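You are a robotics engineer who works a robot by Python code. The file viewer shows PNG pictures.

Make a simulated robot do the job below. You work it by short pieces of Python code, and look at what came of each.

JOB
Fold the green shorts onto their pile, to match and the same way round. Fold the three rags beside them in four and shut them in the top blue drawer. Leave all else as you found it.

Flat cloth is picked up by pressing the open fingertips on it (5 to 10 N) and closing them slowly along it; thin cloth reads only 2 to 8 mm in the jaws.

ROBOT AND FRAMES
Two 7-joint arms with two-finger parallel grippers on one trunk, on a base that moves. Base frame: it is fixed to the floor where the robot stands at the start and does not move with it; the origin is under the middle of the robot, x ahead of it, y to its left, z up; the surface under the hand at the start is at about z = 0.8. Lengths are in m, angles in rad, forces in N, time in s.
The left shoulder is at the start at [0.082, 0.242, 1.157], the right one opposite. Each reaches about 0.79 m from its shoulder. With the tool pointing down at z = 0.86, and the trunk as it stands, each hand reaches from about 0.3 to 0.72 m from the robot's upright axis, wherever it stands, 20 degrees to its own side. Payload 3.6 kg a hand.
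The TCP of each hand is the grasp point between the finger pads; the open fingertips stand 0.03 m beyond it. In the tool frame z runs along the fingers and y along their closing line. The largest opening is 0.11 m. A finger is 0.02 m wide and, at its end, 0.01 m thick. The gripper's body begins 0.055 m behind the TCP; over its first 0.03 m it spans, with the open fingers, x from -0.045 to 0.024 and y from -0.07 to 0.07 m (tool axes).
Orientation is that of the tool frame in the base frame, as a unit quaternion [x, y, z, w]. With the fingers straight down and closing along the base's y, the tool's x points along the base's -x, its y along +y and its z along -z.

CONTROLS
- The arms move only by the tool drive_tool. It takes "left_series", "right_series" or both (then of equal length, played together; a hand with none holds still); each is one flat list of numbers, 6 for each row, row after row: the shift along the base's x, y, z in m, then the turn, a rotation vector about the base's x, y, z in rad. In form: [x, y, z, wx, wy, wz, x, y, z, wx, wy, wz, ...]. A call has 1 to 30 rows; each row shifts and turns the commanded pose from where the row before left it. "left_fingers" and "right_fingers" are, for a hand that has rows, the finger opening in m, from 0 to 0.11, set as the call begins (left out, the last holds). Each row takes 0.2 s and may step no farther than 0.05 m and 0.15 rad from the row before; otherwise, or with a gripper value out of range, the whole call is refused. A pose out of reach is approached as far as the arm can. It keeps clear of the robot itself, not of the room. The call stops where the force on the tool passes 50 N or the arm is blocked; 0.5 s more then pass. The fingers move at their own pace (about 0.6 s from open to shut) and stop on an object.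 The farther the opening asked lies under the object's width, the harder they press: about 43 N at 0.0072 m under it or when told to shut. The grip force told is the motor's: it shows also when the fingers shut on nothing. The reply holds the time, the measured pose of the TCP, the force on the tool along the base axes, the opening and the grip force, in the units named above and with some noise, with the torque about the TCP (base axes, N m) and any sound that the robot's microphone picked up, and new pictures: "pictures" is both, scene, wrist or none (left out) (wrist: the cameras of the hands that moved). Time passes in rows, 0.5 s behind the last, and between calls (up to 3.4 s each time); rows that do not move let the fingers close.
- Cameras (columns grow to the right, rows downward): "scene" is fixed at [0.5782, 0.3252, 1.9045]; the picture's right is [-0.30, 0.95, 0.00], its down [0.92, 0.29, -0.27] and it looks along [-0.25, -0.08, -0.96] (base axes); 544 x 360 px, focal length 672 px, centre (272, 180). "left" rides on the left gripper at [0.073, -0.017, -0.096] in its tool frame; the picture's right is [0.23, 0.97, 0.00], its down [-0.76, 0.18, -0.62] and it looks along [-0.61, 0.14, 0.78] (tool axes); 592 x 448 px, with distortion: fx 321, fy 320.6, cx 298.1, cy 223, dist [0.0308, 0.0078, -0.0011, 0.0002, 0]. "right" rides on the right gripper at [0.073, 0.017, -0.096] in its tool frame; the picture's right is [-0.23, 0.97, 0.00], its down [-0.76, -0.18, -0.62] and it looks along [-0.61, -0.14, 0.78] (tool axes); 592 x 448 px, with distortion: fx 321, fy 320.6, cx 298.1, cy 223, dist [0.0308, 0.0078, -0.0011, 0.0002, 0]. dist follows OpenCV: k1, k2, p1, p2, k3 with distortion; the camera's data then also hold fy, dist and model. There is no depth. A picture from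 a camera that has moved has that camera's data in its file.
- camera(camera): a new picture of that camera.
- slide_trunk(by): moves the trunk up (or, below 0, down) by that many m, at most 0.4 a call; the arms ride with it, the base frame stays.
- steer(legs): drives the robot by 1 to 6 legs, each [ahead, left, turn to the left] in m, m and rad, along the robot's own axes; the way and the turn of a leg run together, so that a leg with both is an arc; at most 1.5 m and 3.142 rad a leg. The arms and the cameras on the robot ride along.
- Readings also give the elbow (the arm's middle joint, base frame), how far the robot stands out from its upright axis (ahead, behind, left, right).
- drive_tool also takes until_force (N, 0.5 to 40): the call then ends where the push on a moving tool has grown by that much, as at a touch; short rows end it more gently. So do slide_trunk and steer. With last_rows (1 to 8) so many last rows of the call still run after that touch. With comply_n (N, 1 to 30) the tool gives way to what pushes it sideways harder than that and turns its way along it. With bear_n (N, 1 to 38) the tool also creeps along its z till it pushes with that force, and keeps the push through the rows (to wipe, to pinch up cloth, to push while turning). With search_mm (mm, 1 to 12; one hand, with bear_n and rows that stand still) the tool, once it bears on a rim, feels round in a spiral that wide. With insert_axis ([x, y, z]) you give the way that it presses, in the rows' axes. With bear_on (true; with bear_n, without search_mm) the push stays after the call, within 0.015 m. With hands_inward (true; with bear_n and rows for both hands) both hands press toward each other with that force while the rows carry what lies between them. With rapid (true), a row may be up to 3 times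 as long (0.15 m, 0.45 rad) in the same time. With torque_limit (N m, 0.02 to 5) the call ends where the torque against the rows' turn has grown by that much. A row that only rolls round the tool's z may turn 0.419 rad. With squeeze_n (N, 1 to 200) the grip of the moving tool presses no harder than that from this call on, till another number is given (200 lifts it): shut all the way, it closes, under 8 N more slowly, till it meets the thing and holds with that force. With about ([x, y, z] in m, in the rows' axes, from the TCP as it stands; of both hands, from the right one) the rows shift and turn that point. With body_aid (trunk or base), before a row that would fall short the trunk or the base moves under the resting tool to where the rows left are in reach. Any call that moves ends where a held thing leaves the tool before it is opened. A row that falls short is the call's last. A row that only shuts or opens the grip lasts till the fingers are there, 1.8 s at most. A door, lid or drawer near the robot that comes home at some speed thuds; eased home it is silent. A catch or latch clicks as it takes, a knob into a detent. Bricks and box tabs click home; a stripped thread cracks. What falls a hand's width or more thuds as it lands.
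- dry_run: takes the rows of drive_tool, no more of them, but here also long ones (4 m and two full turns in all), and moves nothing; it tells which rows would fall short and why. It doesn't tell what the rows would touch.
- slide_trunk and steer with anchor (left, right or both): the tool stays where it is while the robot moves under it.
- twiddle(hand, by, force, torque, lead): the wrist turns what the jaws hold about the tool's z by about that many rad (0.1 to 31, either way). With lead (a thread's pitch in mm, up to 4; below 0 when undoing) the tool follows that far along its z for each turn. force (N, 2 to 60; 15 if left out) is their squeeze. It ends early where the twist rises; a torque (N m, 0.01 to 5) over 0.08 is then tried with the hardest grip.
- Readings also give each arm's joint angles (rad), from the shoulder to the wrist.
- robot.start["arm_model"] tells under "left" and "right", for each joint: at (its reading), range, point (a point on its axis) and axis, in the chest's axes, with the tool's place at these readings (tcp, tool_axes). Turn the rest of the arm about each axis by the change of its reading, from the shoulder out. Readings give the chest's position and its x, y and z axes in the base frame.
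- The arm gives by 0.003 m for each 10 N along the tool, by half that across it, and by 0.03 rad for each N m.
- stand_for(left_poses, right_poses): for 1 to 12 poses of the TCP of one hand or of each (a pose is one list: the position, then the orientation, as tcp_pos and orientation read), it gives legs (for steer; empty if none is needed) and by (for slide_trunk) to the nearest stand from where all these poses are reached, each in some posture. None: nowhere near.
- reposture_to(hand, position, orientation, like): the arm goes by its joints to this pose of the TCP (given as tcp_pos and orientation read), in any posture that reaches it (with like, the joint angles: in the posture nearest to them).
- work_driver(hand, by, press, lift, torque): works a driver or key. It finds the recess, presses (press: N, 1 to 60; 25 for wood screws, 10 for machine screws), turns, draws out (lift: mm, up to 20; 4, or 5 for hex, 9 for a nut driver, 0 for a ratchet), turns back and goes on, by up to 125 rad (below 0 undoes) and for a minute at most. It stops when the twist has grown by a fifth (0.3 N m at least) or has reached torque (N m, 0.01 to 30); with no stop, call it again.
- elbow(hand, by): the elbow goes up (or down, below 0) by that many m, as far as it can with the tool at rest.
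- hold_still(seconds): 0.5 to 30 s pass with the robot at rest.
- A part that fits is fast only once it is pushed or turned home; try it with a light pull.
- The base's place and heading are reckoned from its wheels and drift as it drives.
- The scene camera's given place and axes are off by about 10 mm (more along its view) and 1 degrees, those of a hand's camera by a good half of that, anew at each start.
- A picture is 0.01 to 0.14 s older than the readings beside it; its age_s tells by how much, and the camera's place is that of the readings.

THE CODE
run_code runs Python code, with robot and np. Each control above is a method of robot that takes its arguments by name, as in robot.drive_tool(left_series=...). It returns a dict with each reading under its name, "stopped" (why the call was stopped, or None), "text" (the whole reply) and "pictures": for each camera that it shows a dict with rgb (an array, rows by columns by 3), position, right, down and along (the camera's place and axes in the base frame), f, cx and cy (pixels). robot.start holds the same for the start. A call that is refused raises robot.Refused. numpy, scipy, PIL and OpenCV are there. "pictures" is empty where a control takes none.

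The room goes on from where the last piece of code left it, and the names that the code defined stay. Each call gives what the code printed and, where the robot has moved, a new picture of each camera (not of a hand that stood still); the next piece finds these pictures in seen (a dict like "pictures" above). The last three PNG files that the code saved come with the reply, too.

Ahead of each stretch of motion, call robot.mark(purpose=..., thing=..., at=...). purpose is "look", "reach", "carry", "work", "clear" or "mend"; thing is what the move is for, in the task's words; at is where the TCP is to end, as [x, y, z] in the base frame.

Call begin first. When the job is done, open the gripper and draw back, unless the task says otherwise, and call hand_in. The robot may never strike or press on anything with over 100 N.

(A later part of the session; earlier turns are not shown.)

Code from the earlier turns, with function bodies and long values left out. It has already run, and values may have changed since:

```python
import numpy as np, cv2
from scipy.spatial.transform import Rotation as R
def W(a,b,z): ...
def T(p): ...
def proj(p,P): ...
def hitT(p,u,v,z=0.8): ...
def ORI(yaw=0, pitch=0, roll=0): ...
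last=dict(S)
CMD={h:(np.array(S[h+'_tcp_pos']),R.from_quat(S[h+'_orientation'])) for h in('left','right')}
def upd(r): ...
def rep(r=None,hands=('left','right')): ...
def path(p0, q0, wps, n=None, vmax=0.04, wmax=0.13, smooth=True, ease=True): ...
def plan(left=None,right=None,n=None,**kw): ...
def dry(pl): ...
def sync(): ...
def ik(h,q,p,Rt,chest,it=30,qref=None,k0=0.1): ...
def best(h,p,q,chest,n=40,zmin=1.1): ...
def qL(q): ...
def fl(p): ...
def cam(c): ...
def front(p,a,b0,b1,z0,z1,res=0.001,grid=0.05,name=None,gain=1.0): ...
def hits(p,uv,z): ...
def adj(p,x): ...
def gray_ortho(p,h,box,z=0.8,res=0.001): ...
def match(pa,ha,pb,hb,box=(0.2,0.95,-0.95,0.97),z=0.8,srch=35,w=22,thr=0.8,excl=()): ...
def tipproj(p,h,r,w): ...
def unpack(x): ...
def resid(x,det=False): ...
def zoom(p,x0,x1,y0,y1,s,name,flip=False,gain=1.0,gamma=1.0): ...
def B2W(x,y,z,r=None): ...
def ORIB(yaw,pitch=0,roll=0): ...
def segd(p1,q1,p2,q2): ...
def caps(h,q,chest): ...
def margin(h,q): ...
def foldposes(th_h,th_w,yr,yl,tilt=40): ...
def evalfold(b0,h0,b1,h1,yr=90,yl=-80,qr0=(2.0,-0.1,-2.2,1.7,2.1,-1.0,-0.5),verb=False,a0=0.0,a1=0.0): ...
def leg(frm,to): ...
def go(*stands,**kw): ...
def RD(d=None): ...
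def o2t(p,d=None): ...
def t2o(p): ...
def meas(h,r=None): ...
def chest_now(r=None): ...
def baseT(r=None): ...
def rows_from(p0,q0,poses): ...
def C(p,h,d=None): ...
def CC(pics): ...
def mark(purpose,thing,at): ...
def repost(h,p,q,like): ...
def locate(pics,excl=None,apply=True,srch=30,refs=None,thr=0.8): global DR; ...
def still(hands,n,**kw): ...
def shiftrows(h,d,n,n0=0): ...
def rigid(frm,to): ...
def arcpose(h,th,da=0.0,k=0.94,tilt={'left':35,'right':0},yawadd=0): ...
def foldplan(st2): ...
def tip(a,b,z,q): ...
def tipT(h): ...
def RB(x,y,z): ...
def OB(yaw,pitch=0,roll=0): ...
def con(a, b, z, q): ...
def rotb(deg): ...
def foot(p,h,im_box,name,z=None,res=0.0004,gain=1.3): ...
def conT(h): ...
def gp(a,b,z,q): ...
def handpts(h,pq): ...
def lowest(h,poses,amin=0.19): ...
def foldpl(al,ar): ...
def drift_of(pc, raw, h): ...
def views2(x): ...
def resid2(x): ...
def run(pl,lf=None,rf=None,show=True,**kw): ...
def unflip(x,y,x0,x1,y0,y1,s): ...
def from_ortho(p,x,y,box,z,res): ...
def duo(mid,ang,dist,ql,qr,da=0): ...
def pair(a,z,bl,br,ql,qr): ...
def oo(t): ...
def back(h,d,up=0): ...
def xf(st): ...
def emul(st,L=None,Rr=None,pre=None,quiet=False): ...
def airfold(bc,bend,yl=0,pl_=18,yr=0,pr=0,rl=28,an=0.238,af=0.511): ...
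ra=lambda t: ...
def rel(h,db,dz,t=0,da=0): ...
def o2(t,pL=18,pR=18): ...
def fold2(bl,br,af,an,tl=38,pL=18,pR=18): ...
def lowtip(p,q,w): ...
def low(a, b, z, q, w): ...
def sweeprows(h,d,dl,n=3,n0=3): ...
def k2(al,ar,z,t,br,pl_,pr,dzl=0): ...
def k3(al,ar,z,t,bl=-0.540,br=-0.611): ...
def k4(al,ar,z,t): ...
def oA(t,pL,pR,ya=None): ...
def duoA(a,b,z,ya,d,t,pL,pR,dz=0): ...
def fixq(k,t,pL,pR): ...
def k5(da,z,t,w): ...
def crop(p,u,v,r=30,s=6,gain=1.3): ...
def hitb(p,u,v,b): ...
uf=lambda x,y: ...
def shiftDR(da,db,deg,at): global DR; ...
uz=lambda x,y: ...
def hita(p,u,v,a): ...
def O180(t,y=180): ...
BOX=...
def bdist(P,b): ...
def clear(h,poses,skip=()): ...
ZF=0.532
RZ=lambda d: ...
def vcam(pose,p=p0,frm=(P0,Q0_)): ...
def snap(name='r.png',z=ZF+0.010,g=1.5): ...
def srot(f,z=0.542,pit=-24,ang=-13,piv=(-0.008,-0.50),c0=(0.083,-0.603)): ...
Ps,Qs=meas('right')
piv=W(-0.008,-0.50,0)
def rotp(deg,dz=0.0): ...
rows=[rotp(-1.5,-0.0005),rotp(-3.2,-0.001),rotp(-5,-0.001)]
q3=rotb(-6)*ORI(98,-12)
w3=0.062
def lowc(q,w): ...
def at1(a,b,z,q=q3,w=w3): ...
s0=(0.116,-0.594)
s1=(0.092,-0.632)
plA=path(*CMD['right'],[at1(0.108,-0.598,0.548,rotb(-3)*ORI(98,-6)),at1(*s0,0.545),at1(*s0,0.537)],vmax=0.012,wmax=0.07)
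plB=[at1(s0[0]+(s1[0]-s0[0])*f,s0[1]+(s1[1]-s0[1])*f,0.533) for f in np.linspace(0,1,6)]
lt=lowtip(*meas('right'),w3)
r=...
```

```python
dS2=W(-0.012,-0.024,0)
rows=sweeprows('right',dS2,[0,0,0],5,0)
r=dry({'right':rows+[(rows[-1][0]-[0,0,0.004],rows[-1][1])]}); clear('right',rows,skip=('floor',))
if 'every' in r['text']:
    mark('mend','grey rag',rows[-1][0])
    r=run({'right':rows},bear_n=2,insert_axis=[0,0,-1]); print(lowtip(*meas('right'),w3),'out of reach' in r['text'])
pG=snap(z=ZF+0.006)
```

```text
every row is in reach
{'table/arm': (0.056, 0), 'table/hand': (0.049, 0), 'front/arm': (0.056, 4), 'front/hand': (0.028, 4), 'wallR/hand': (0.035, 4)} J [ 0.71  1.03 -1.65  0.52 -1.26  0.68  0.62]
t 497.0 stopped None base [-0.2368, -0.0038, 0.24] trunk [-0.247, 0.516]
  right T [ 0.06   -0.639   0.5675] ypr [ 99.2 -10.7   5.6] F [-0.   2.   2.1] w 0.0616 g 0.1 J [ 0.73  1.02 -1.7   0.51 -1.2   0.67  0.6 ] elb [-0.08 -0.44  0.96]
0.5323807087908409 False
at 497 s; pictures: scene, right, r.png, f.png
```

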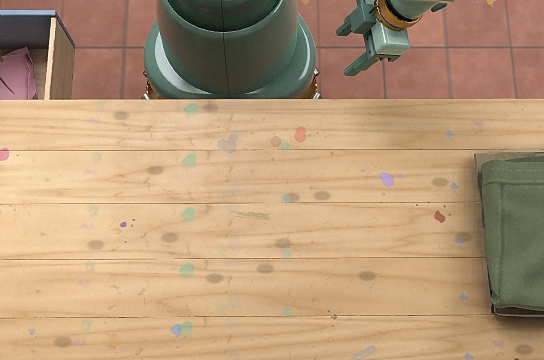

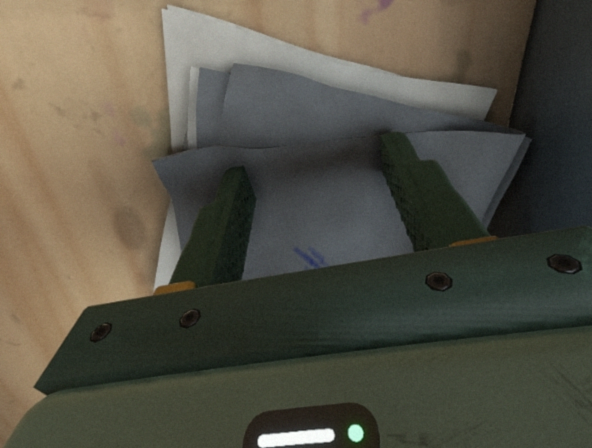

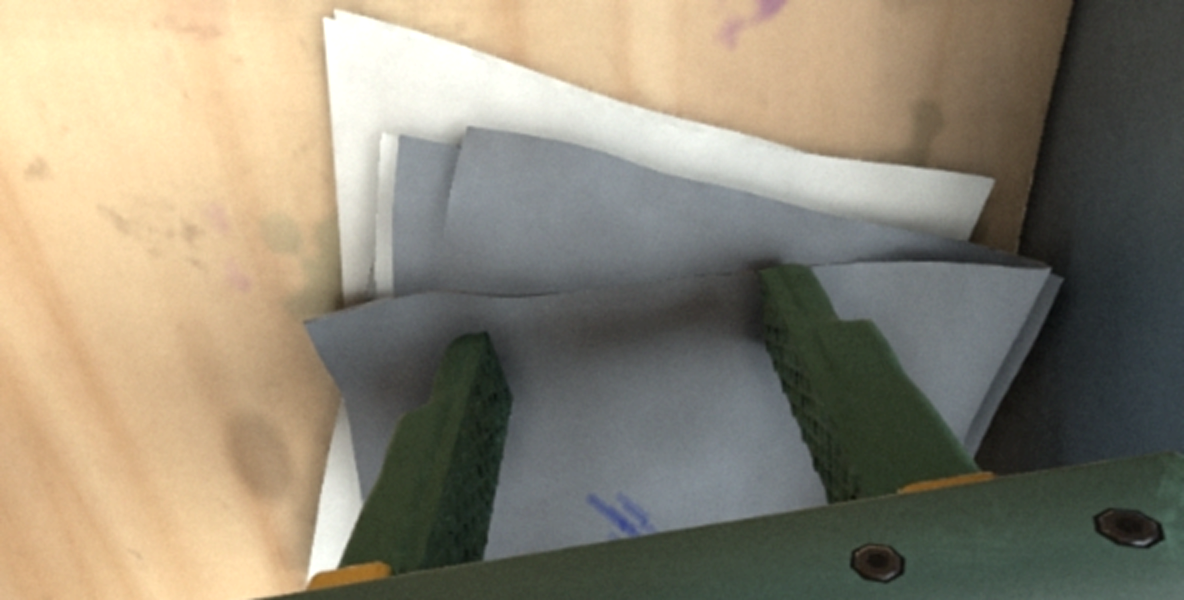

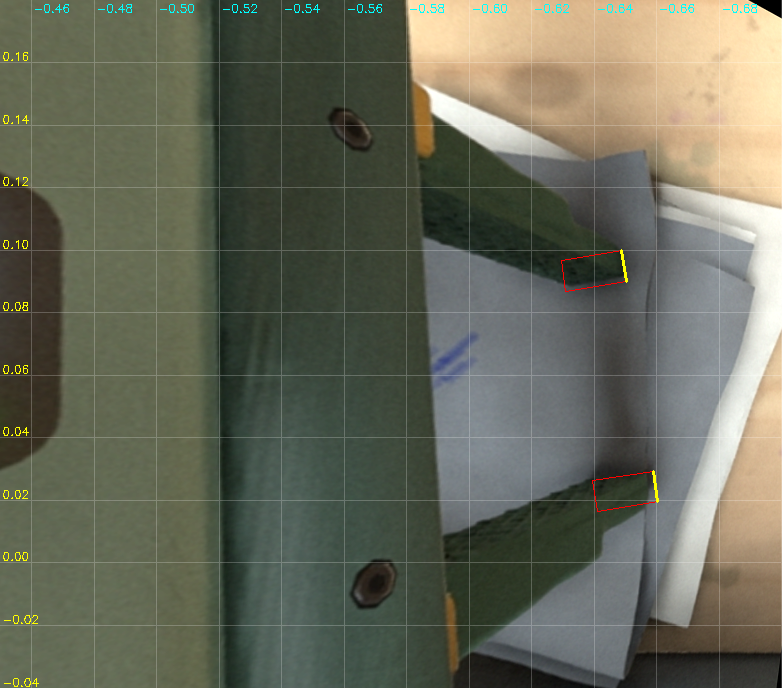

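```python
p_,q_=meas('right'); CMD['right']=(p_,q_)
vw=tip(0.075,-0.61,0.625,ORI(100,-8))
rows=[(p_+[0,0,0.004],q_),(p_+[0,0,0.012],q_)]; rows+=path(*rows[-1],[vw],vmax=0.025)
r=dry({'right':rows}); clear('right',rows,skip=('floor',))
```

```text
every row is in reach
{'table/hand': (0.046, 6), 'front/arm': (0.056, 0), 'front/hand': (0.028, 1), 'wallR/hand': (0.037, 0)} J [ 0.93  1.43 -1.73  1.22 -1.62  0.63  1.04]
at 497 s; pictures: scene
```

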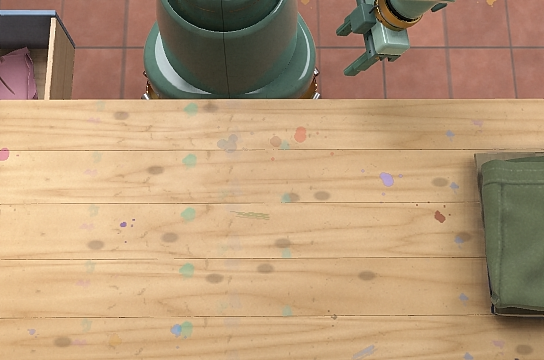

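```python
mark('mend','grey rag',vw[0])
r=run({'right':rows}); print('out of reach' in r['text'])
def snap(name='r.png',z=ZF+0.010,g=1.5,box=(-0.05,0.18,-0.73,-0.46)):
    prs=[cam('right') for _ in range(3)]; v=dict(prs[0]); v['rgb']=(sum(x['rgb'].astype(float) for x in prs)/3).astype(np.uint8)
    zoom(v,0,592,0,300,2,name,gain=g); p=C(v,'right'); foot(p,'right',box,'f.png',z=z,res=0.00032,gain=g); return p
pH=snap(z=ZF+0.008)
```

```text
t 499.0 stopped None base [-0.2368, -0.0038, 0.24] trunk [-0.247, 0.516]
  right T [ 0.0738 -0.6062  0.655 ] ypr [100.   -8.6   0.1] F [-0.5  0.7  0.1] w 0.0616 g 0.1 J [ 1.01  1.44 -1.82  1.23 -1.63  0.62  1.07] elb [-0.12 -0.49  1.08]
False
at 499 s; pictures: scene, right, r.png, f.png
```

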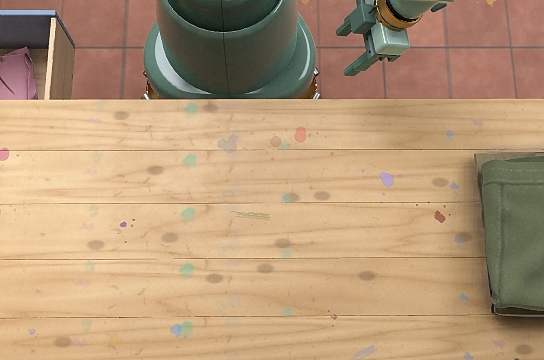

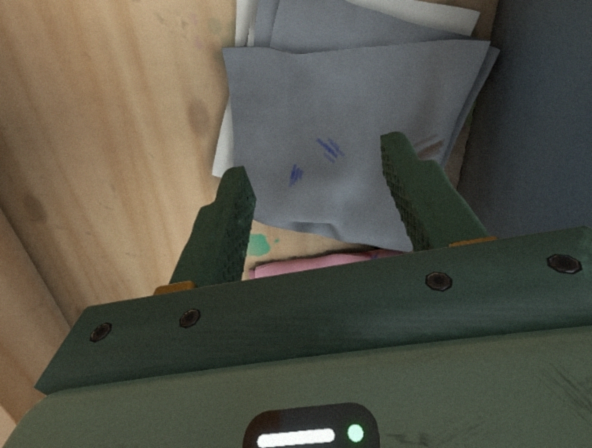

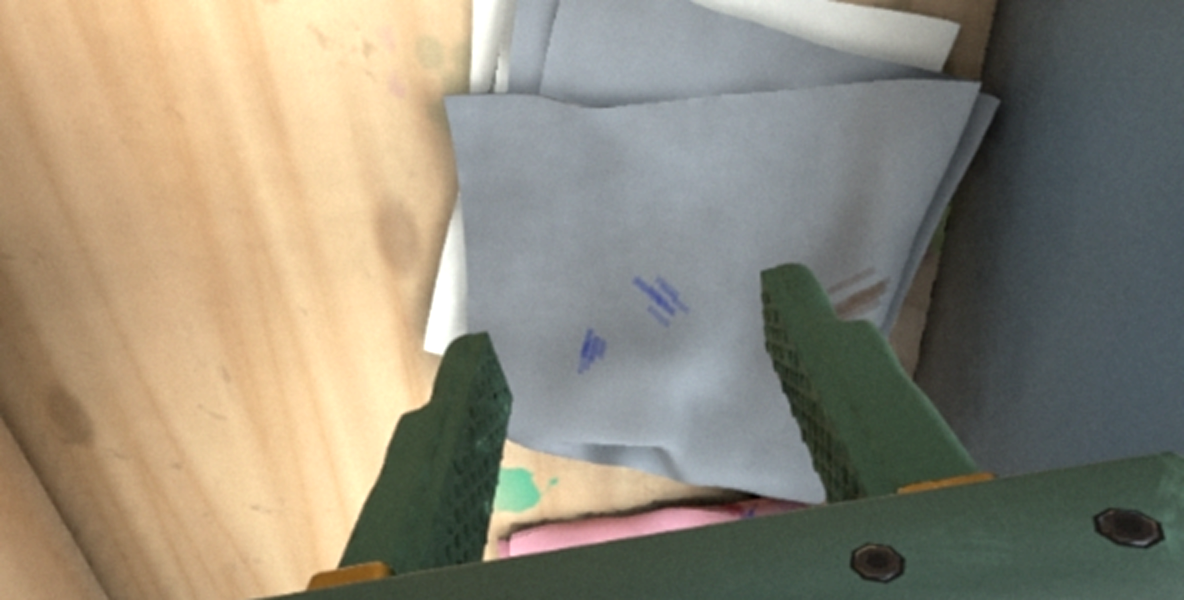

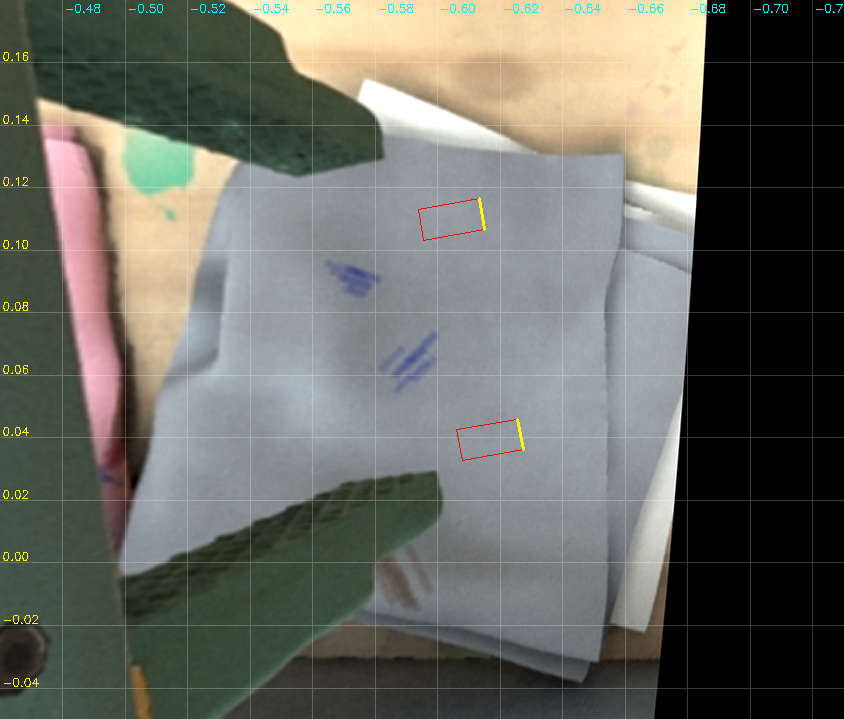

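```python
O_=np.array([-0.004,-0.498]); U_=np.array([0.974,-0.225]); V_=np.array([-0.225,-0.974])
q4=ORI(77,-13); w4=0.025
def sv(v,z,u=0.112): c=O_+u*U_+v*V_; return con(c[0],c[1],z,q4)
plA=path(*CMD['right'],[sv(0.075,0.56),sv(0.080,0.541),sv(0.084,0.536)],vmax=0.02,wmax=0.1)
plB=[sv(v,0.536) for v in np.arange(0.09,0.151,0.006)]
r=dry({'right':plA+plB+[sv(0.15,0.53)]}); clear('right',plA+plB,skip=('floor',)); print(len(plA),len(plB),lowtip(*plB[0],w4))
```

```text
right hand would fall short: row 14, 15, 16, 17, 18, 19 (row 14: the arm is stretched; short by 0.004 m and 0.0 rad; the last pose is in reach with the trunk moved by -0.1 m; with body_aid the robot looks for a place from which the rows are in reach)
{'table/arm': (0.042, 5), 'table/hand': (0.04, 6), 'front/arm': (0.058, 17), 'front/hand': (0.04, 17), 'wallR/arm': (0.055, 17), 'wallR/hand': (0.019, 17), 'ped/hand': (0.057, 5)} J [ 0.67  0.83 -1.4   0.06 -1.22  0.84  0.6 ]
7 11 0.536
at 499 s; pictures: scene
```

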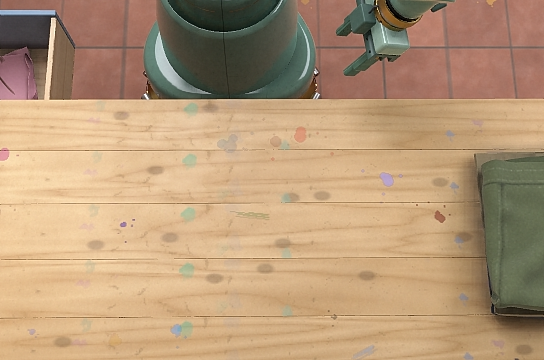

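```python
lt=lowtip(*meas('right'),0.062); ll=lowtip(*meas('left'),0.06); print(lt,ll)
assert lt-0.055>0.563 and ll-0.055>0.83
mark('mend','grey rag',plB[0][0])
r=upd(robot.slide_trunk(by=-0.055)); sync(); rep(r); print(tipT('right'),tipT('left'))
plA=path(*CMD['right'],[sv(0.075,0.558),sv(0.080,0.541),sv(0.084,0.536)],vmax=0.015,wmax=0.1)
r=dry({'right':plA+plB+[sv(0.15,0.53)]}); clear('right',plA+plB,skip=('floor',)); print(len(plA))
```

```text
0.6237381408159958 0.8967333165315018
t 500.2 stopped None base [-0.2368, -0.0039, 0.24] trunk [-0.192, 0.571]
  left T [0.1619 0.2914 0.8744] ypr [-81.7  23.9  -0.5] F [-0.3 -0.1  1. ] w 0.0604 g 0.1 J [ 1.08  1.34 -0.86  2.43  2.07 -1.53  0.03] elb [-0.    0.59  1.02]
  right T [ 0.0739 -0.6064  0.6003] ypr [100.   -8.4   0.3] F [-0.7  1.1  0.1] w 0.0616 g 0.1 J [ 0.53  1.48 -1.26  1.28 -1.71  0.63  1.08] elb [-0.12 -0.49  1.02]
[ 0.07451102 -0.61074356  0.57062196] [0.16340581 0.27933303 0.84696421]
every row is in reach
{'table/arm': (0.042, 5), 'table/hand': (0.04, 6), 'front/hand': (0.039, 0), 'wallR/arm': (0.055, 18), 'wallR/hand': (0.019, 18), 'ped/hand': (0.057, 5)} J [ 0.59  1.23 -1.21  0.76 -1.62  0.77  1.08]
8
at 500 s; pictures: scene, right, left
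```

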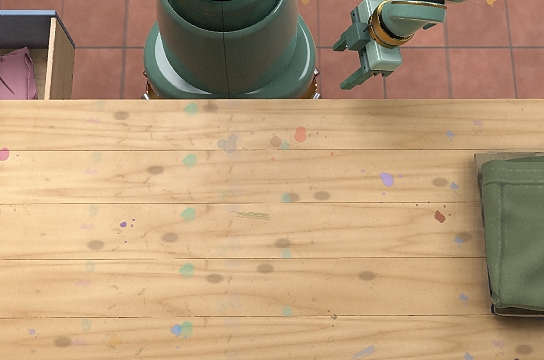

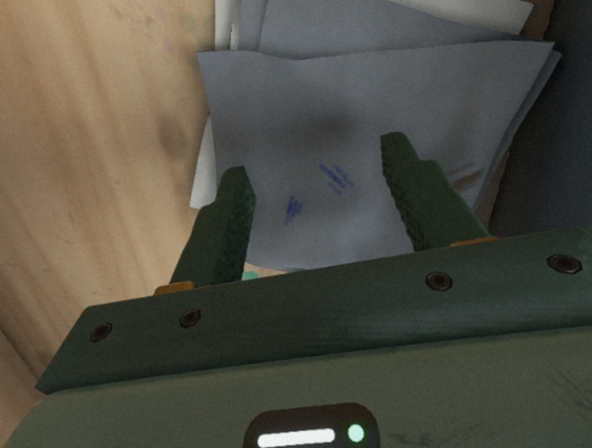

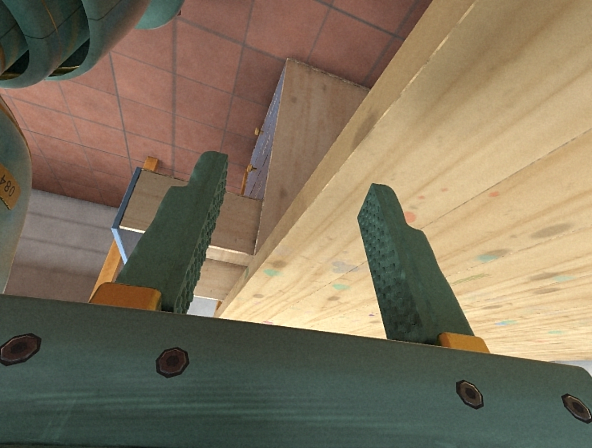

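```python
mark('mend','grey rag',plB[-1][0])
r=run({'right':plA+plB[:4]},rf=w4); print(lowtip(*meas('right'),w4),'out of reach' in r['text'])
pI=snap(z=ZF+0.006,box=(-0.05,0.18,-0.75,-0.48))
```

```text
t 503.1 stopped None base [-0.2368, -0.0039, 0.24] trunk [-0.192, 0.571]
  right T [ 0.0798 -0.6316  0.5667] ypr [ 77.1 -12.9   0. ] F [-0.3  1.5  0.1] w 0.0245 g 0.1 J [ 0.56  1.31 -1.22  1.03 -1.83  0.74  1.4 ] elb [-0.11 -0.48  0.97]
0.5352162356433938 False
at 503 s; pictures: scene, right, r.png, f.png
```

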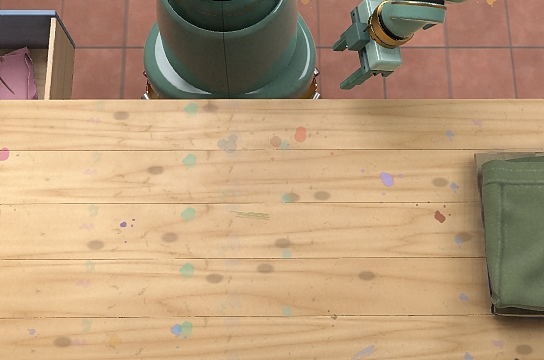

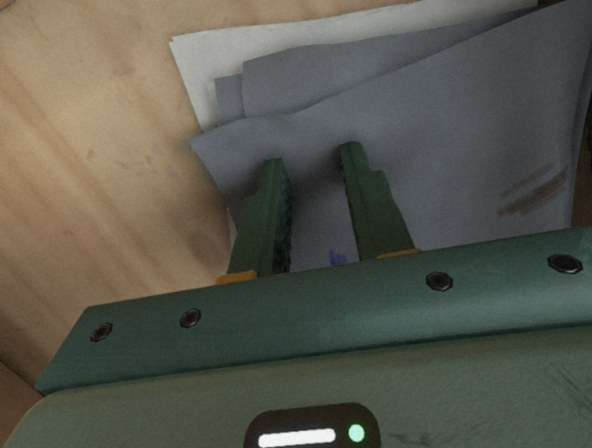

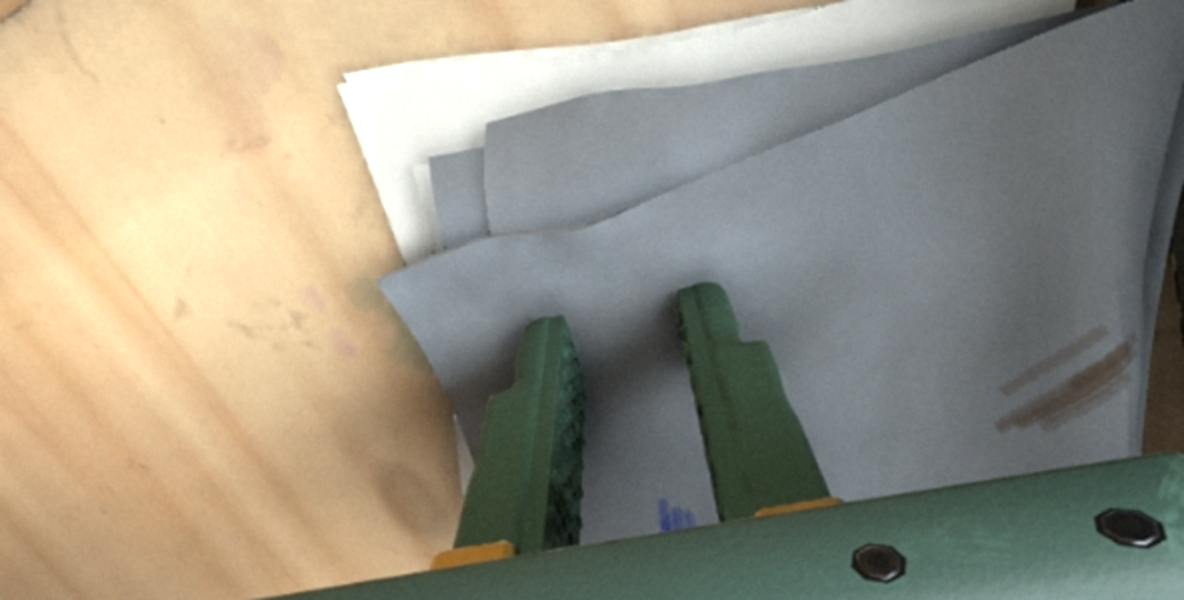

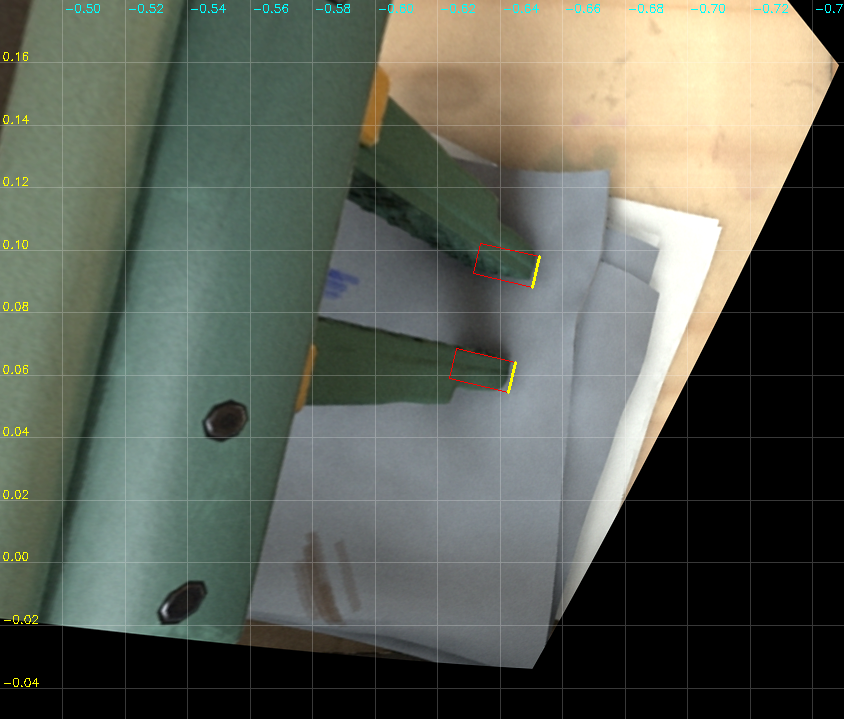

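```python
rows=[sv(v,0.536,u) for v,u in ((0.114,0.1115),(0.12,0.1105),(0.126,0.1095),(0.132,0.1085),(0.138,0.1075))]
r=dry({'right':rows})
if 'every' in r['text']:
    r=run({'right':rows}); print(lowtip(*meas('right'),w4),'out of reach' in r['text'])
pJ=snap(z=ZF+0.006,box=(-0.05,0.18,-0.75,-0.48))
```

```text
every row is in reach
t 504.5 stopped None base [-0.2368, -0.0039, 0.24] trunk [-0.192, 0.571]
  right T [ 0.0691 -0.6589  0.567 ] ypr [ 77.1 -12.9   0. ] F [-0.3  1.4  0.4] w 0.0245 g 0.1 J [ 0.54  1.27 -1.18  0.87 -1.69  0.74  1.2 ] elb [-0.1  -0.48  0.96]
0.5355162356433938 False
at 505 s; pictures: scene, right, r.png, f.png
```

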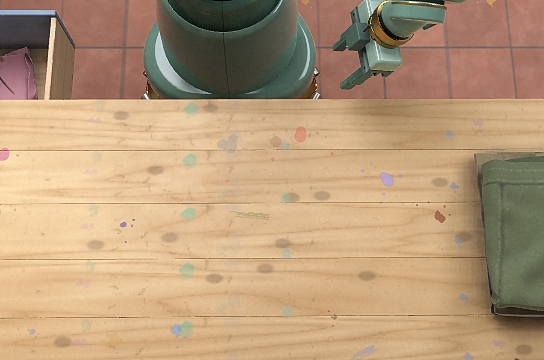

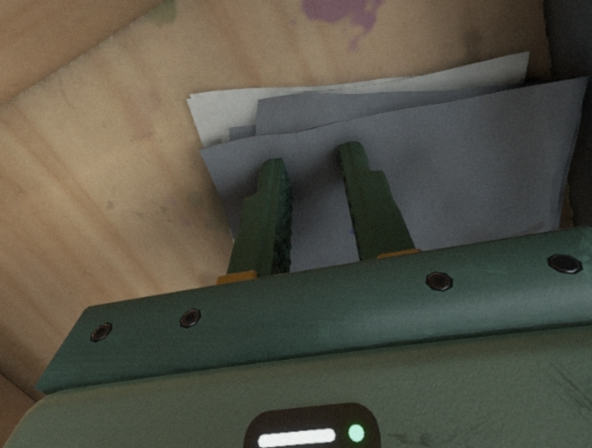

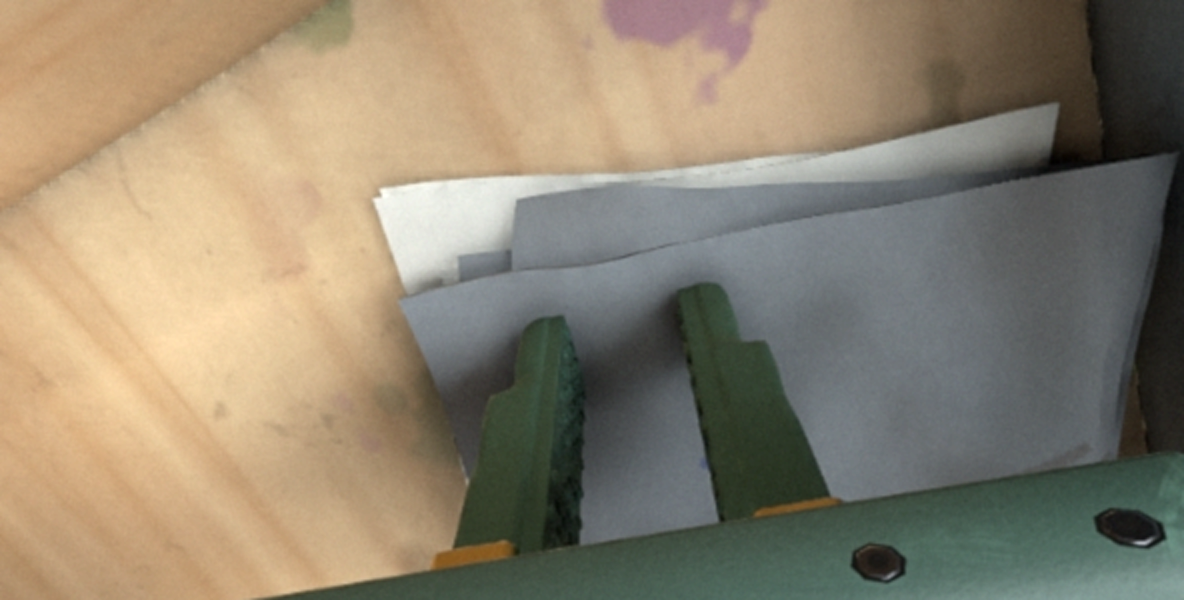

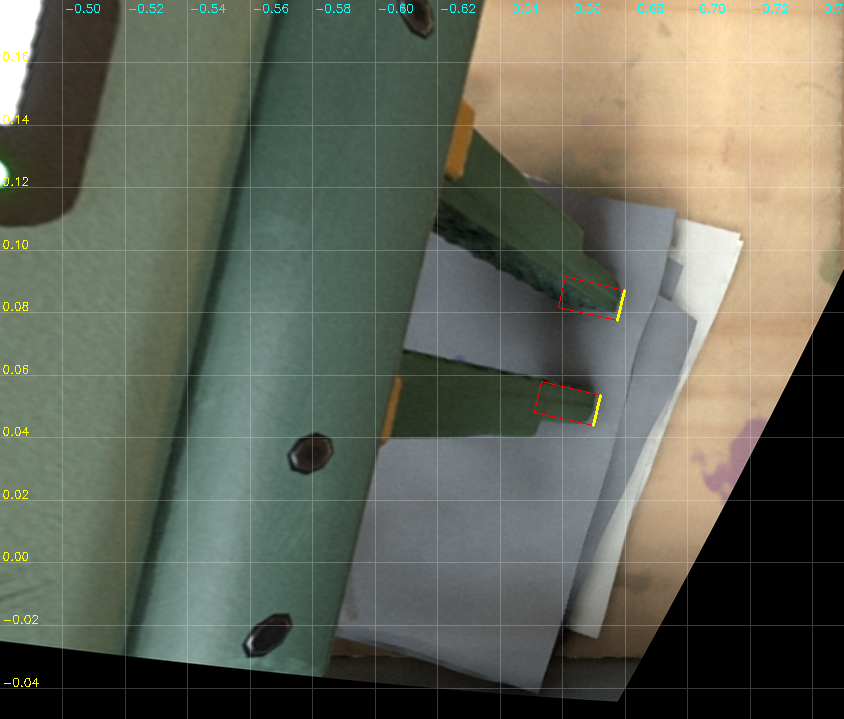

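```python
p_,q_=meas('right'); CMD['right']=(p_,q_)
lift=[(p_+[0,0,0.005],q_),(p_+[0,0,0.02],q_)]
vw=tip(0.055,-0.645,0.715,rotb(3)*ORI(84,-10))
crn=[W(a,b,ZF+0.01) for a,b in((-0.01,-0.50),(0.15,-0.55),(0.11,-0.72),(-0.035,-0.66),(0.14,-0.33),(-0.03,-0.35))]
print(np.round(proj(vcam(vw),np.array(crn))).astype(int).tolist())
pre=lift+path(*lift[-1],[vw],vmax=0.06,wmax=0.2)
for psi in (90,60,30,0):
  for l1,l2 in ((20,50),(35,55)):
    for bb in (-0.45,-0.58):
        w=[tip(-0.04,(bb-0.645)/2,0.74,rotb(l1/2)*ORI((psi+84)/2,0)),tip(-0.095,bb,0.70,rotb(l1)*ORI(psi,0)),tip(-0.075,bb,0.635,rotb(l1)*ORI(psi,0)),tip(0.08,bb,0.63,rotb((l1+l2)/2+5)*ORI(psi,0)),tip(0.236,bb,0.62,rotb(l2)*ORI(psi,0))]
        ps_=pre+path(*vw,w,n=22)
        r=robot.dry_run(right_series=rows_from(*CMD['right'],ps_)); print(psi,l1,l2,bb,r['text'][:130])
        if 'every' in r['text']: clear('right',ps_,skip=('floor','front','wallL','wallR','ped'))
print(BOX)
```

```text
[[423, 215], [270, 214], [238, 36], [424, 46], [334, 341], [459, 310]]
90 20 50 -0.45 every row is in reach
{'table/arm': (0.027, 28), 'table/hand': (0.024, 28)} J [ 0.95  1.44 -1.78  1.68 -0.9  -0.54  1.15]
90 20 50 -0.58 every row is in reach
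{'table/arm': (0.027, 28), 'table/hand': (0.024, 28)} J [ 2.94  2.47 -2.54  1.39 -1.86  0.84  0.4 ]
90 35 55 -0.45 every row is in reach
{'table/arm': (0.038, 28), 'table/hand': (0.033, 27)} J [ 2.82  2.54 -2.54  1.7  -1.96  0.85  0.59]
90 35 55 -0.58 every row is in reach
{'table/arm': (0.039, 28), 'table/hand': (0.033, 27)} J [ 2.94  2.49 -2.54  1.36 -1.71  0.78  0.27]
60 20 50 -0.45 every row is in reach
{'table/arm': (0.027, 28), 'table/hand': (0.015, 28)} J [ 1.03  1.44 -1.87  1.68 -0.9  -0.55  1.69]
60 20 50 -0.58 every row is in reach
{'table/arm': (0.027, 28), 'table/hand': (0.015, 28)} J [ 2.94  2.47 -2.54  1.39 -1.86  0.84  0.92]
60 35 55 -0.45 every row is in reach
{'table/arm': (0.038, 28), 'table/hand': (0.022, 27)} J [ 2.82  2.54 -2.54  1.7  -1.96  0.85  1.12]
60 35 55 -0.58 every row is in reach
{'table/arm': (0.039, 28), 'table/hand': (0.022, 27)} J [ 2.94  2.49 -2.54  1.36 -1.71  0.78  0.79]
30 20 50 -0.45 every row is in reach
{'table/arm': (0.027, 28), 'table/hand': (0.021, 28)} J [ 1.16  1.43 -2.02  1.68 -0.89 -0.57  2.24]
30 20 50 -0.58 every row is in reach
{'table/arm': (0.027, 28), 'table/hand': (0.021, 28)} J [ 1.14  1.39 -2.05  1.18  1.07  0.58 -0.18]
30 35 55 -0.45 every row is in reach
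{'table/arm': (0.038, 28), 'table/hand': (0.029, 27)} J [ 2.82  2.54 -2.54  1.7  -1.96  0.85  1.64]
30 35 55 -0.58 every row is in reach
{'table/arm': (0.039, 28), 'table/hand': (0.029, 27)} J [ 2.94  2.49 -2.54  1.36 -1.71  0.78  1.31]
0 20 50 -0.45 every row is in reach
{'table/arm': (0.027, 28), 'table/hand': (0.041, 28)} J [ 1.18  1.43 -2.04  1.68 -0.89 -0.57  2.77]
0 20 50 -0.58 every row is in reach
{'table/arm': (0.027, 28), 'table/hand': (0.041, 28)} J [ 1.17  1.38 -2.09  1.18  1.08  0.59  0.34]
0 35 55 -0.45 every row is in reach
{'table/arm': (0.038, 28), 'table/hand': (0.048, 3)} J [ 2.82  2.54 -2.54  1.7  -1.96  0.85  2.17]
0 35 55 -0.58 every row is in reach
{'table/arm': (0.039, 28), 'table/hand': (0.048, 3)} J [ 2.94  2.49 -2.54  1.36 -1.71  0.78  1.84]
{'table': ([0.19, -0.93, 0.76], [0.9, 0.9, 0.798]), 'front': ([-0.057, -0.769, 0.515], [-0.04, -0.275, 0.671]), 'wallR': ([-0.04, -0.766, 0.515], [0.3, -0.754, 0.657]), 'wallL': ([-0.04, -0.288, 0.515], [0.3, -0.276, 0.657]), 'ped': ([0.228, -0.785, 0.671], [0.7, -0.26, 0.687]), 'floor': ([-0.04, -0.76, 0.5], [0.3, -0.28, 0.532])}
at 505 s; pictures: scene
```

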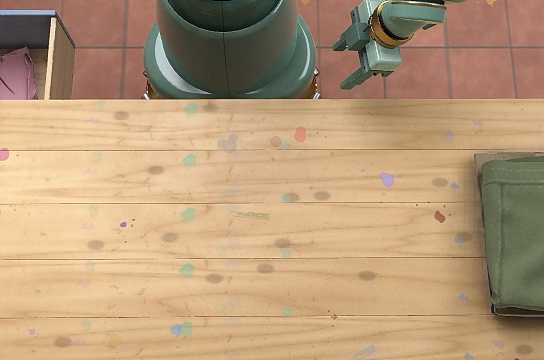

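```python
vw=tip(0.05,-0.635,0.715,rotb(3)*ORI(86,-10))
rows=lift+path(*lift[-1],[vw],vmax=0.04)
r=dry({'right':rows}); clear('right',rows,skip=('floor',))
if 'every' in r['text']:
    mark('clear','grey rag',vw[0])
    r=run({'right':rows}); print('out of reach' in r['text'])
pK=snap(z=ZF+0.008,box=(-0.06,0.18,-0.74,-0.44),g=1.3)
```

```text
every row is in reach
{'table/arm': (0.059, 0), 'table/hand': (0.051, 3), 'front/hand': (0.036, 2), 'wallR/hand': (0.029, 0)} J [ 0.52  1.91 -1.24  1.6  -1.49  0.64  1.21]
t 506.5 stopped None base [-0.2368, -0.0038, 0.24] trunk [-0.192, 0.571]
  right T [ 0.0494 -0.6303  0.7448] ypr [ 85.1 -10.1  -3.1] F [-0.2  0.8 -0.1] w 0.0245 g 0.0 J [ 0.51  1.91 -1.23  1.61 -1.49  0.64  1.23] elb [-0.16 -0.49  1.15]
False
at 507 s; pictures: scene, right, r.png, f.png
```

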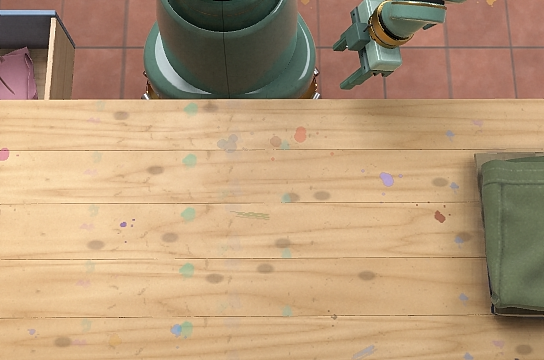

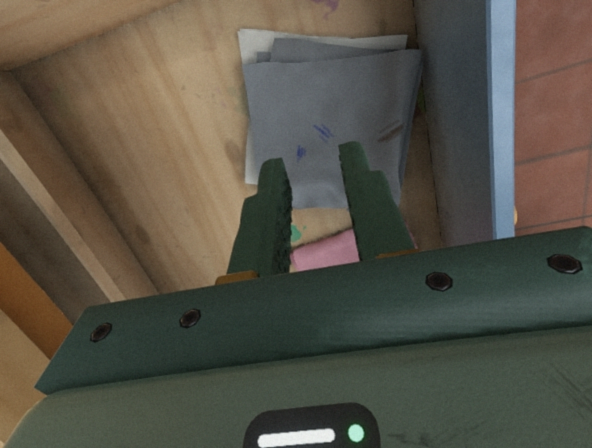

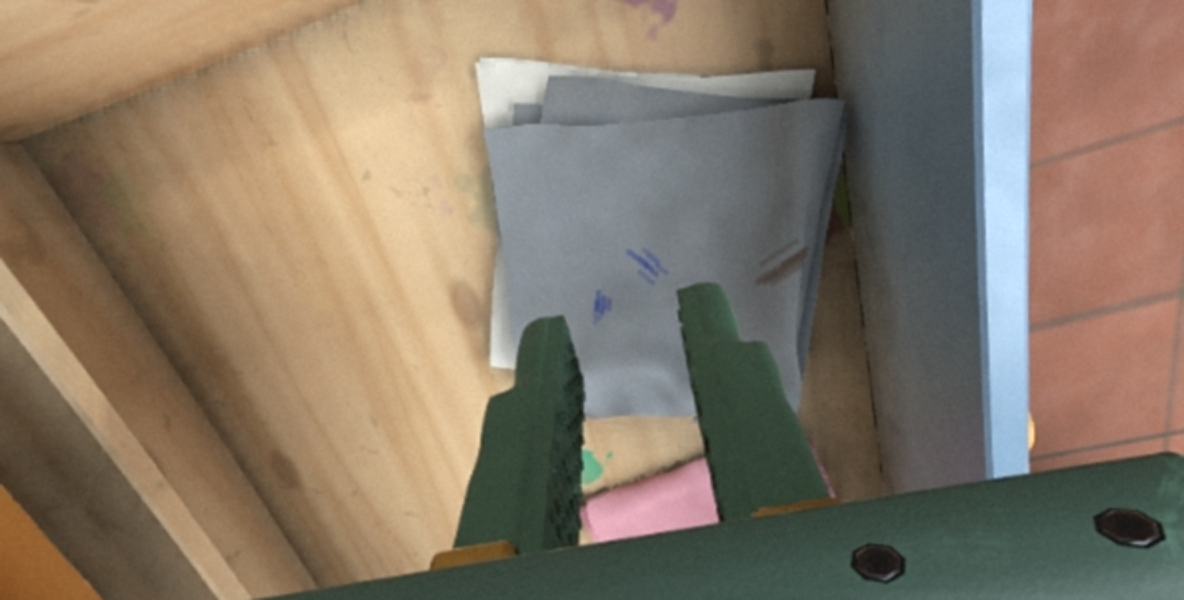

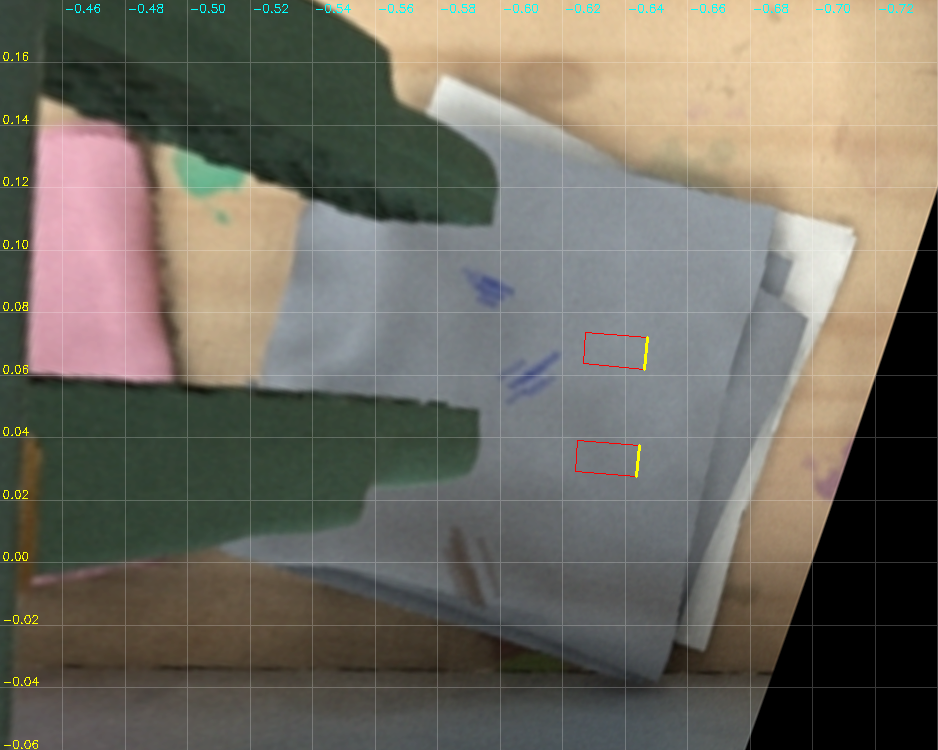

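```python
print([hitT(pK,u,v,0.671) for u,v in ((516,10),(515,100),(514,220),(488,10),(493,220))])
print(hitT(pK,517,216,0.5955))
wq=0.0245; BB=-0.45
def push(a,lean,z=0.63,psi=88):
    q=rotb(lean)*ORI(psi,0)
    c=max([q.apply([0,s*(wq/2+0.01),0.03]) for s in(-1,1)],key=lambda v:T(v)[0])
    return (W(a,BB,z)-c,q)
AF=-0.049
app=[tip(-0.03,-0.54,0.735,rotb(8)*ORI(87,-4)),push(-0.078,15,0.70),push(-0.072,18,0.645),push(AF-0.004,20,0.635)]
plA=plan(right=app,vmax=0.035)['right']
pw=[push(0.02,30,0.633),push(0.10,45,0.63),push(0.17,54,0.627),push(0.212,57,0.625)]
plP=path(*plA[-1],pw,vmax=0.021,wmax=0.08)
plE=[push(a,57,0.625) for a in np.arange(0.217,0.25,0.005)]
print(len(plA),len(plP))
clear('right',plA,skip=('floor',))
clear('right',plA+plP+plE[:5],skip=('floor','front','wallL','wallR'))
r=robot.dry_run(right_series=rows_from(*CMD['right'],plA+plP[::2]+[plP[-1]]+plE[::3])); print(r['text'][:300])
q=np.array(last['right_joint angles']); ch=chest_now()
for i,(p,o) in enumerate(plA+plP):
    q,e,er,pts_=ik('right',q,p,o.as_matrix(),ch,it=25,k0=0.02)
    if i%2==0: print(i,q.round(2),T(pts_[3]).round(2),T(pts_[5]).round(2))
```

```text
[array([-0.0512, -0.6661,  0.671 ]), array([-0.0512, -0.626 ,  0.671 ]), array([-0.0503, -0.5527,  0.671 ]), array([-0.0399, -0.6702,  0.671 ]), array([-0.0388, -0.5559,  0.671 ])]
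[-0.0846 -0.5037  0.5955]
11 14
{'front/arm': (0.057, 10)} J [ 0.31  1.8  -1.76  2.06 -1.   -0.63  1.25]
{'table/hand': (0.047, 28), 'ped/hand': (0.044, 29)} J [ 0.51  1.38 -1.4   1.6  -1.09 -0.71  1.39]
every row is in reach
0 [ 0.52  1.95 -1.27  1.67 -1.47  0.59  1.25] [-0.12 -0.48  1.16] [ 0.03 -0.59  0.93]
2 [ 0.57  2.09 -1.45  1.9  -1.41  0.39  1.29] [-0.14 -0.47  1.2 ] [-0.02 -0.55  0.95]
4 [ 0.6   2.18 -1.63  2.09 -1.4   0.15  1.33] [-0.15 -0.46  1.22] [-0.08 -0.51  0.94]
6 [ 0.31  2.11 -1.69  2.2  -1.19 -0.35  1.33] [-0.11 -0.47  1.21] [-0.13 -0.47  0.92]
8 [ 0.3   1.93 -1.8   2.15 -1.06 -0.58  1.26] [-0.11 -0.49  1.15] [-0.16 -0.45  0.87]
10 [ 0.31  1.8  -1.76  2.06 -1.   -0.63  1.25] [-0.11 -0.49  1.12] [-0.15 -0.45  0.83]
12 [ 0.31  1.79 -1.72  2.04 -1.   -0.65  1.27] [-0.11 -0.5   1.11] [-0.13 -0.45  0.83]
14 [ 0.34  1.75 -1.66  2.01 -0.99 -0.68  1.29] [-0.11 -0.5   1.1 ] [-0.11 -0.45  0.81]
16 [ 0.36  1.68 -1.62  1.95 -1.02 -0.77  1.36] [-0.1  -0.5   1.08] [-0.09 -0.45  0.79]
18 [ 0.38  1.6  -1.58  1.86 -1.04 -0.84  1.42] [-0.1  -0.5   1.05] [-0.07 -0.45  0.77]
20 [ 0.41  1.53 -1.53  1.79 -1.05 -0.85  1.44] [-0.09 -0.49  1.03] [-0.04 -0.45  0.75]
22 [ 0.45  1.45 -1.48  1.7  -1.07 -0.83  1.45] [-0.09 -0.49  1.01] [-0.01 -0.45  0.73]
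24 [ 0.48  1.41 -1.44  1.64 -1.09 -0.79  1.44] [-0.08 -0.49  1.  ] [ 0.02 -0.45  0.73]
at 507 s; pictures: scene
```

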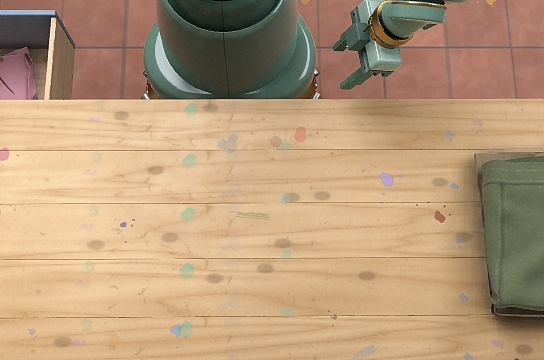

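```python
app[-1]=push(-0.057,20,0.635)
plA=plan(right=app,vmax=0.035)
r=dry(plA)
if 'every' in r['text']:
    mark('reach','top blue drawer',app[-1][0])
    r=run(plA); print('out of reach' in r['text'], np.linalg.norm(meas('right')[0]-app[-1][0]))
    plP=plan(right=pw,vmax=0.021,wmax=0.08); r=dry({'right':plP['right']+plE[::2]}); clear('right',plP['right']+plE[:5],skip=('floor','front','wallL','wallR'))
pl_=cam('left'); zoom(pl_,60,300,100,330,4,'l.png')
```

```text
every row is in reach
t 509.2 stopped None base [-0.2368, -0.0038, 0.24] trunk [-0.192, 0.571]
  right T [-0.0879 -0.4492  0.6555] ypr [ 88.5   1.  -19.8] F [-0.6  0.7  0. ] w 0.0245 g 0.0 J [ 0.41  1.81 -1.86  2.05 -1.04 -0.6   1.25] elb [-0.16 -0.49  1.12]
False 0.00025091105612856977
every row is in reach
{'table/hand': (0.047, 18), 'ped/hand': (0.044, 19)} J [ 0.56  1.38 -1.46  1.6  -1.08 -0.72  1.4 ]
at 509 s; pictures: scene, right, l.png
```

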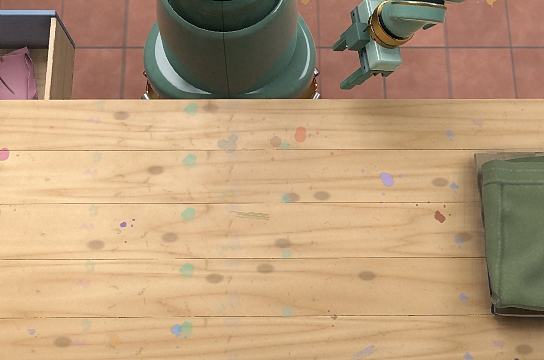

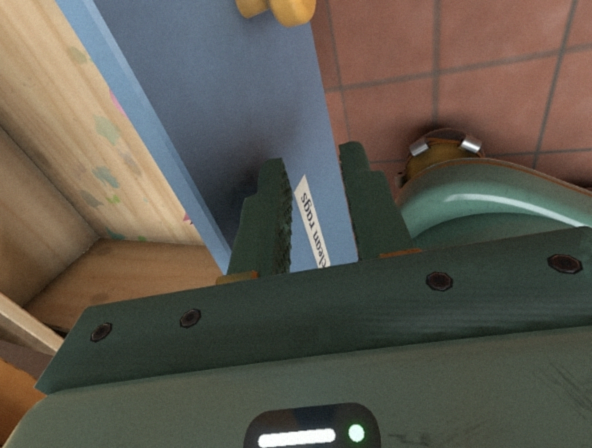

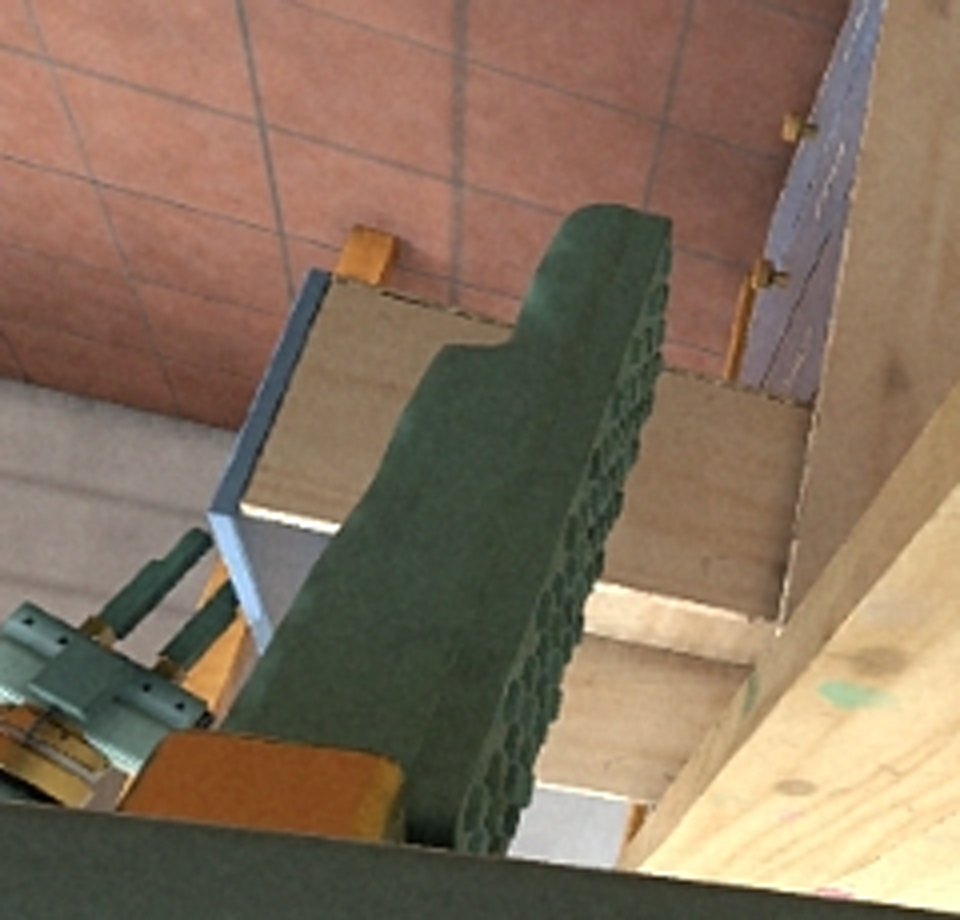

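```python
mark('work','top blue drawer',push(0.2345,57,0.625)[0])
rowsP=[push(-0.051,20.5,0.635)]+path(*push(-0.051,20.5,0.635),pw[:-1]+[push(0.208,57,0.625)],vmax=0.02,wmax=0.08)
r=run({'right':rowsP}); print('out of reach' in r['text'], [l for l in r['text'].split('\n') if 'sound' in l or 'heard' in l])
err=np.linalg.norm(meas('right')[0]-rowsP[-1][0]); print(err)
if not r['stopped'] and err<0.005:
    r=run({'right':[push(a,57,0.625) for a in np.arange(0.212,0.249,0.004)]},until_force=7)
    p_,q_=meas('right'); print('contact a',max(T(p_+q_.apply([0,s*(wq/2+0.01),0.03]))[0] for s in(-1,1)),[l for l in r['text'].split('\n') if 'sound' in l or 'heard' in l])
pl_=cam('left'); zoom(pl_,120,360,50,290,4,'l.png')
```

```text
t 512.7 stopped None base [-0.2368, -0.0038, 0.24] trunk [-0.192, 0.571]
  right T [ 0.1699 -0.4498  0.6226] ypr [ 88.9   1.5 -57.4] F [-1.5  1.6 -0.2] w 0.0245 g 0.1 J [ 0.61  1.41 -1.62  1.64 -1.07 -0.85  1.47] elb [-0.12 -0.49  1.  ]
False []
0.0010119082658788681
t 515.0 stopped stopped in row 9 (right hand): the force on the tool changed by as much as was asked; the commanded pose now lies on the row's line, as far along as the tool got base [-0.2367, -0.0039, 0.24] trunk [-0.192, 0.571]
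  right T [ 0.1958 -0.4492  0.6231] ypr [ 88.8   1.5 -56.9] F [-4.6  0.5  0.6] w 0.0243 g 0.0 J [ 0.65  1.38 -1.58  1.61 -1.06 -0.76  1.42] elb [-0.11 -0.49  0.99]
contact a 0.23302408734463123 ['heard: thud']
at 515 s; pictures: scene, right, l.png
```

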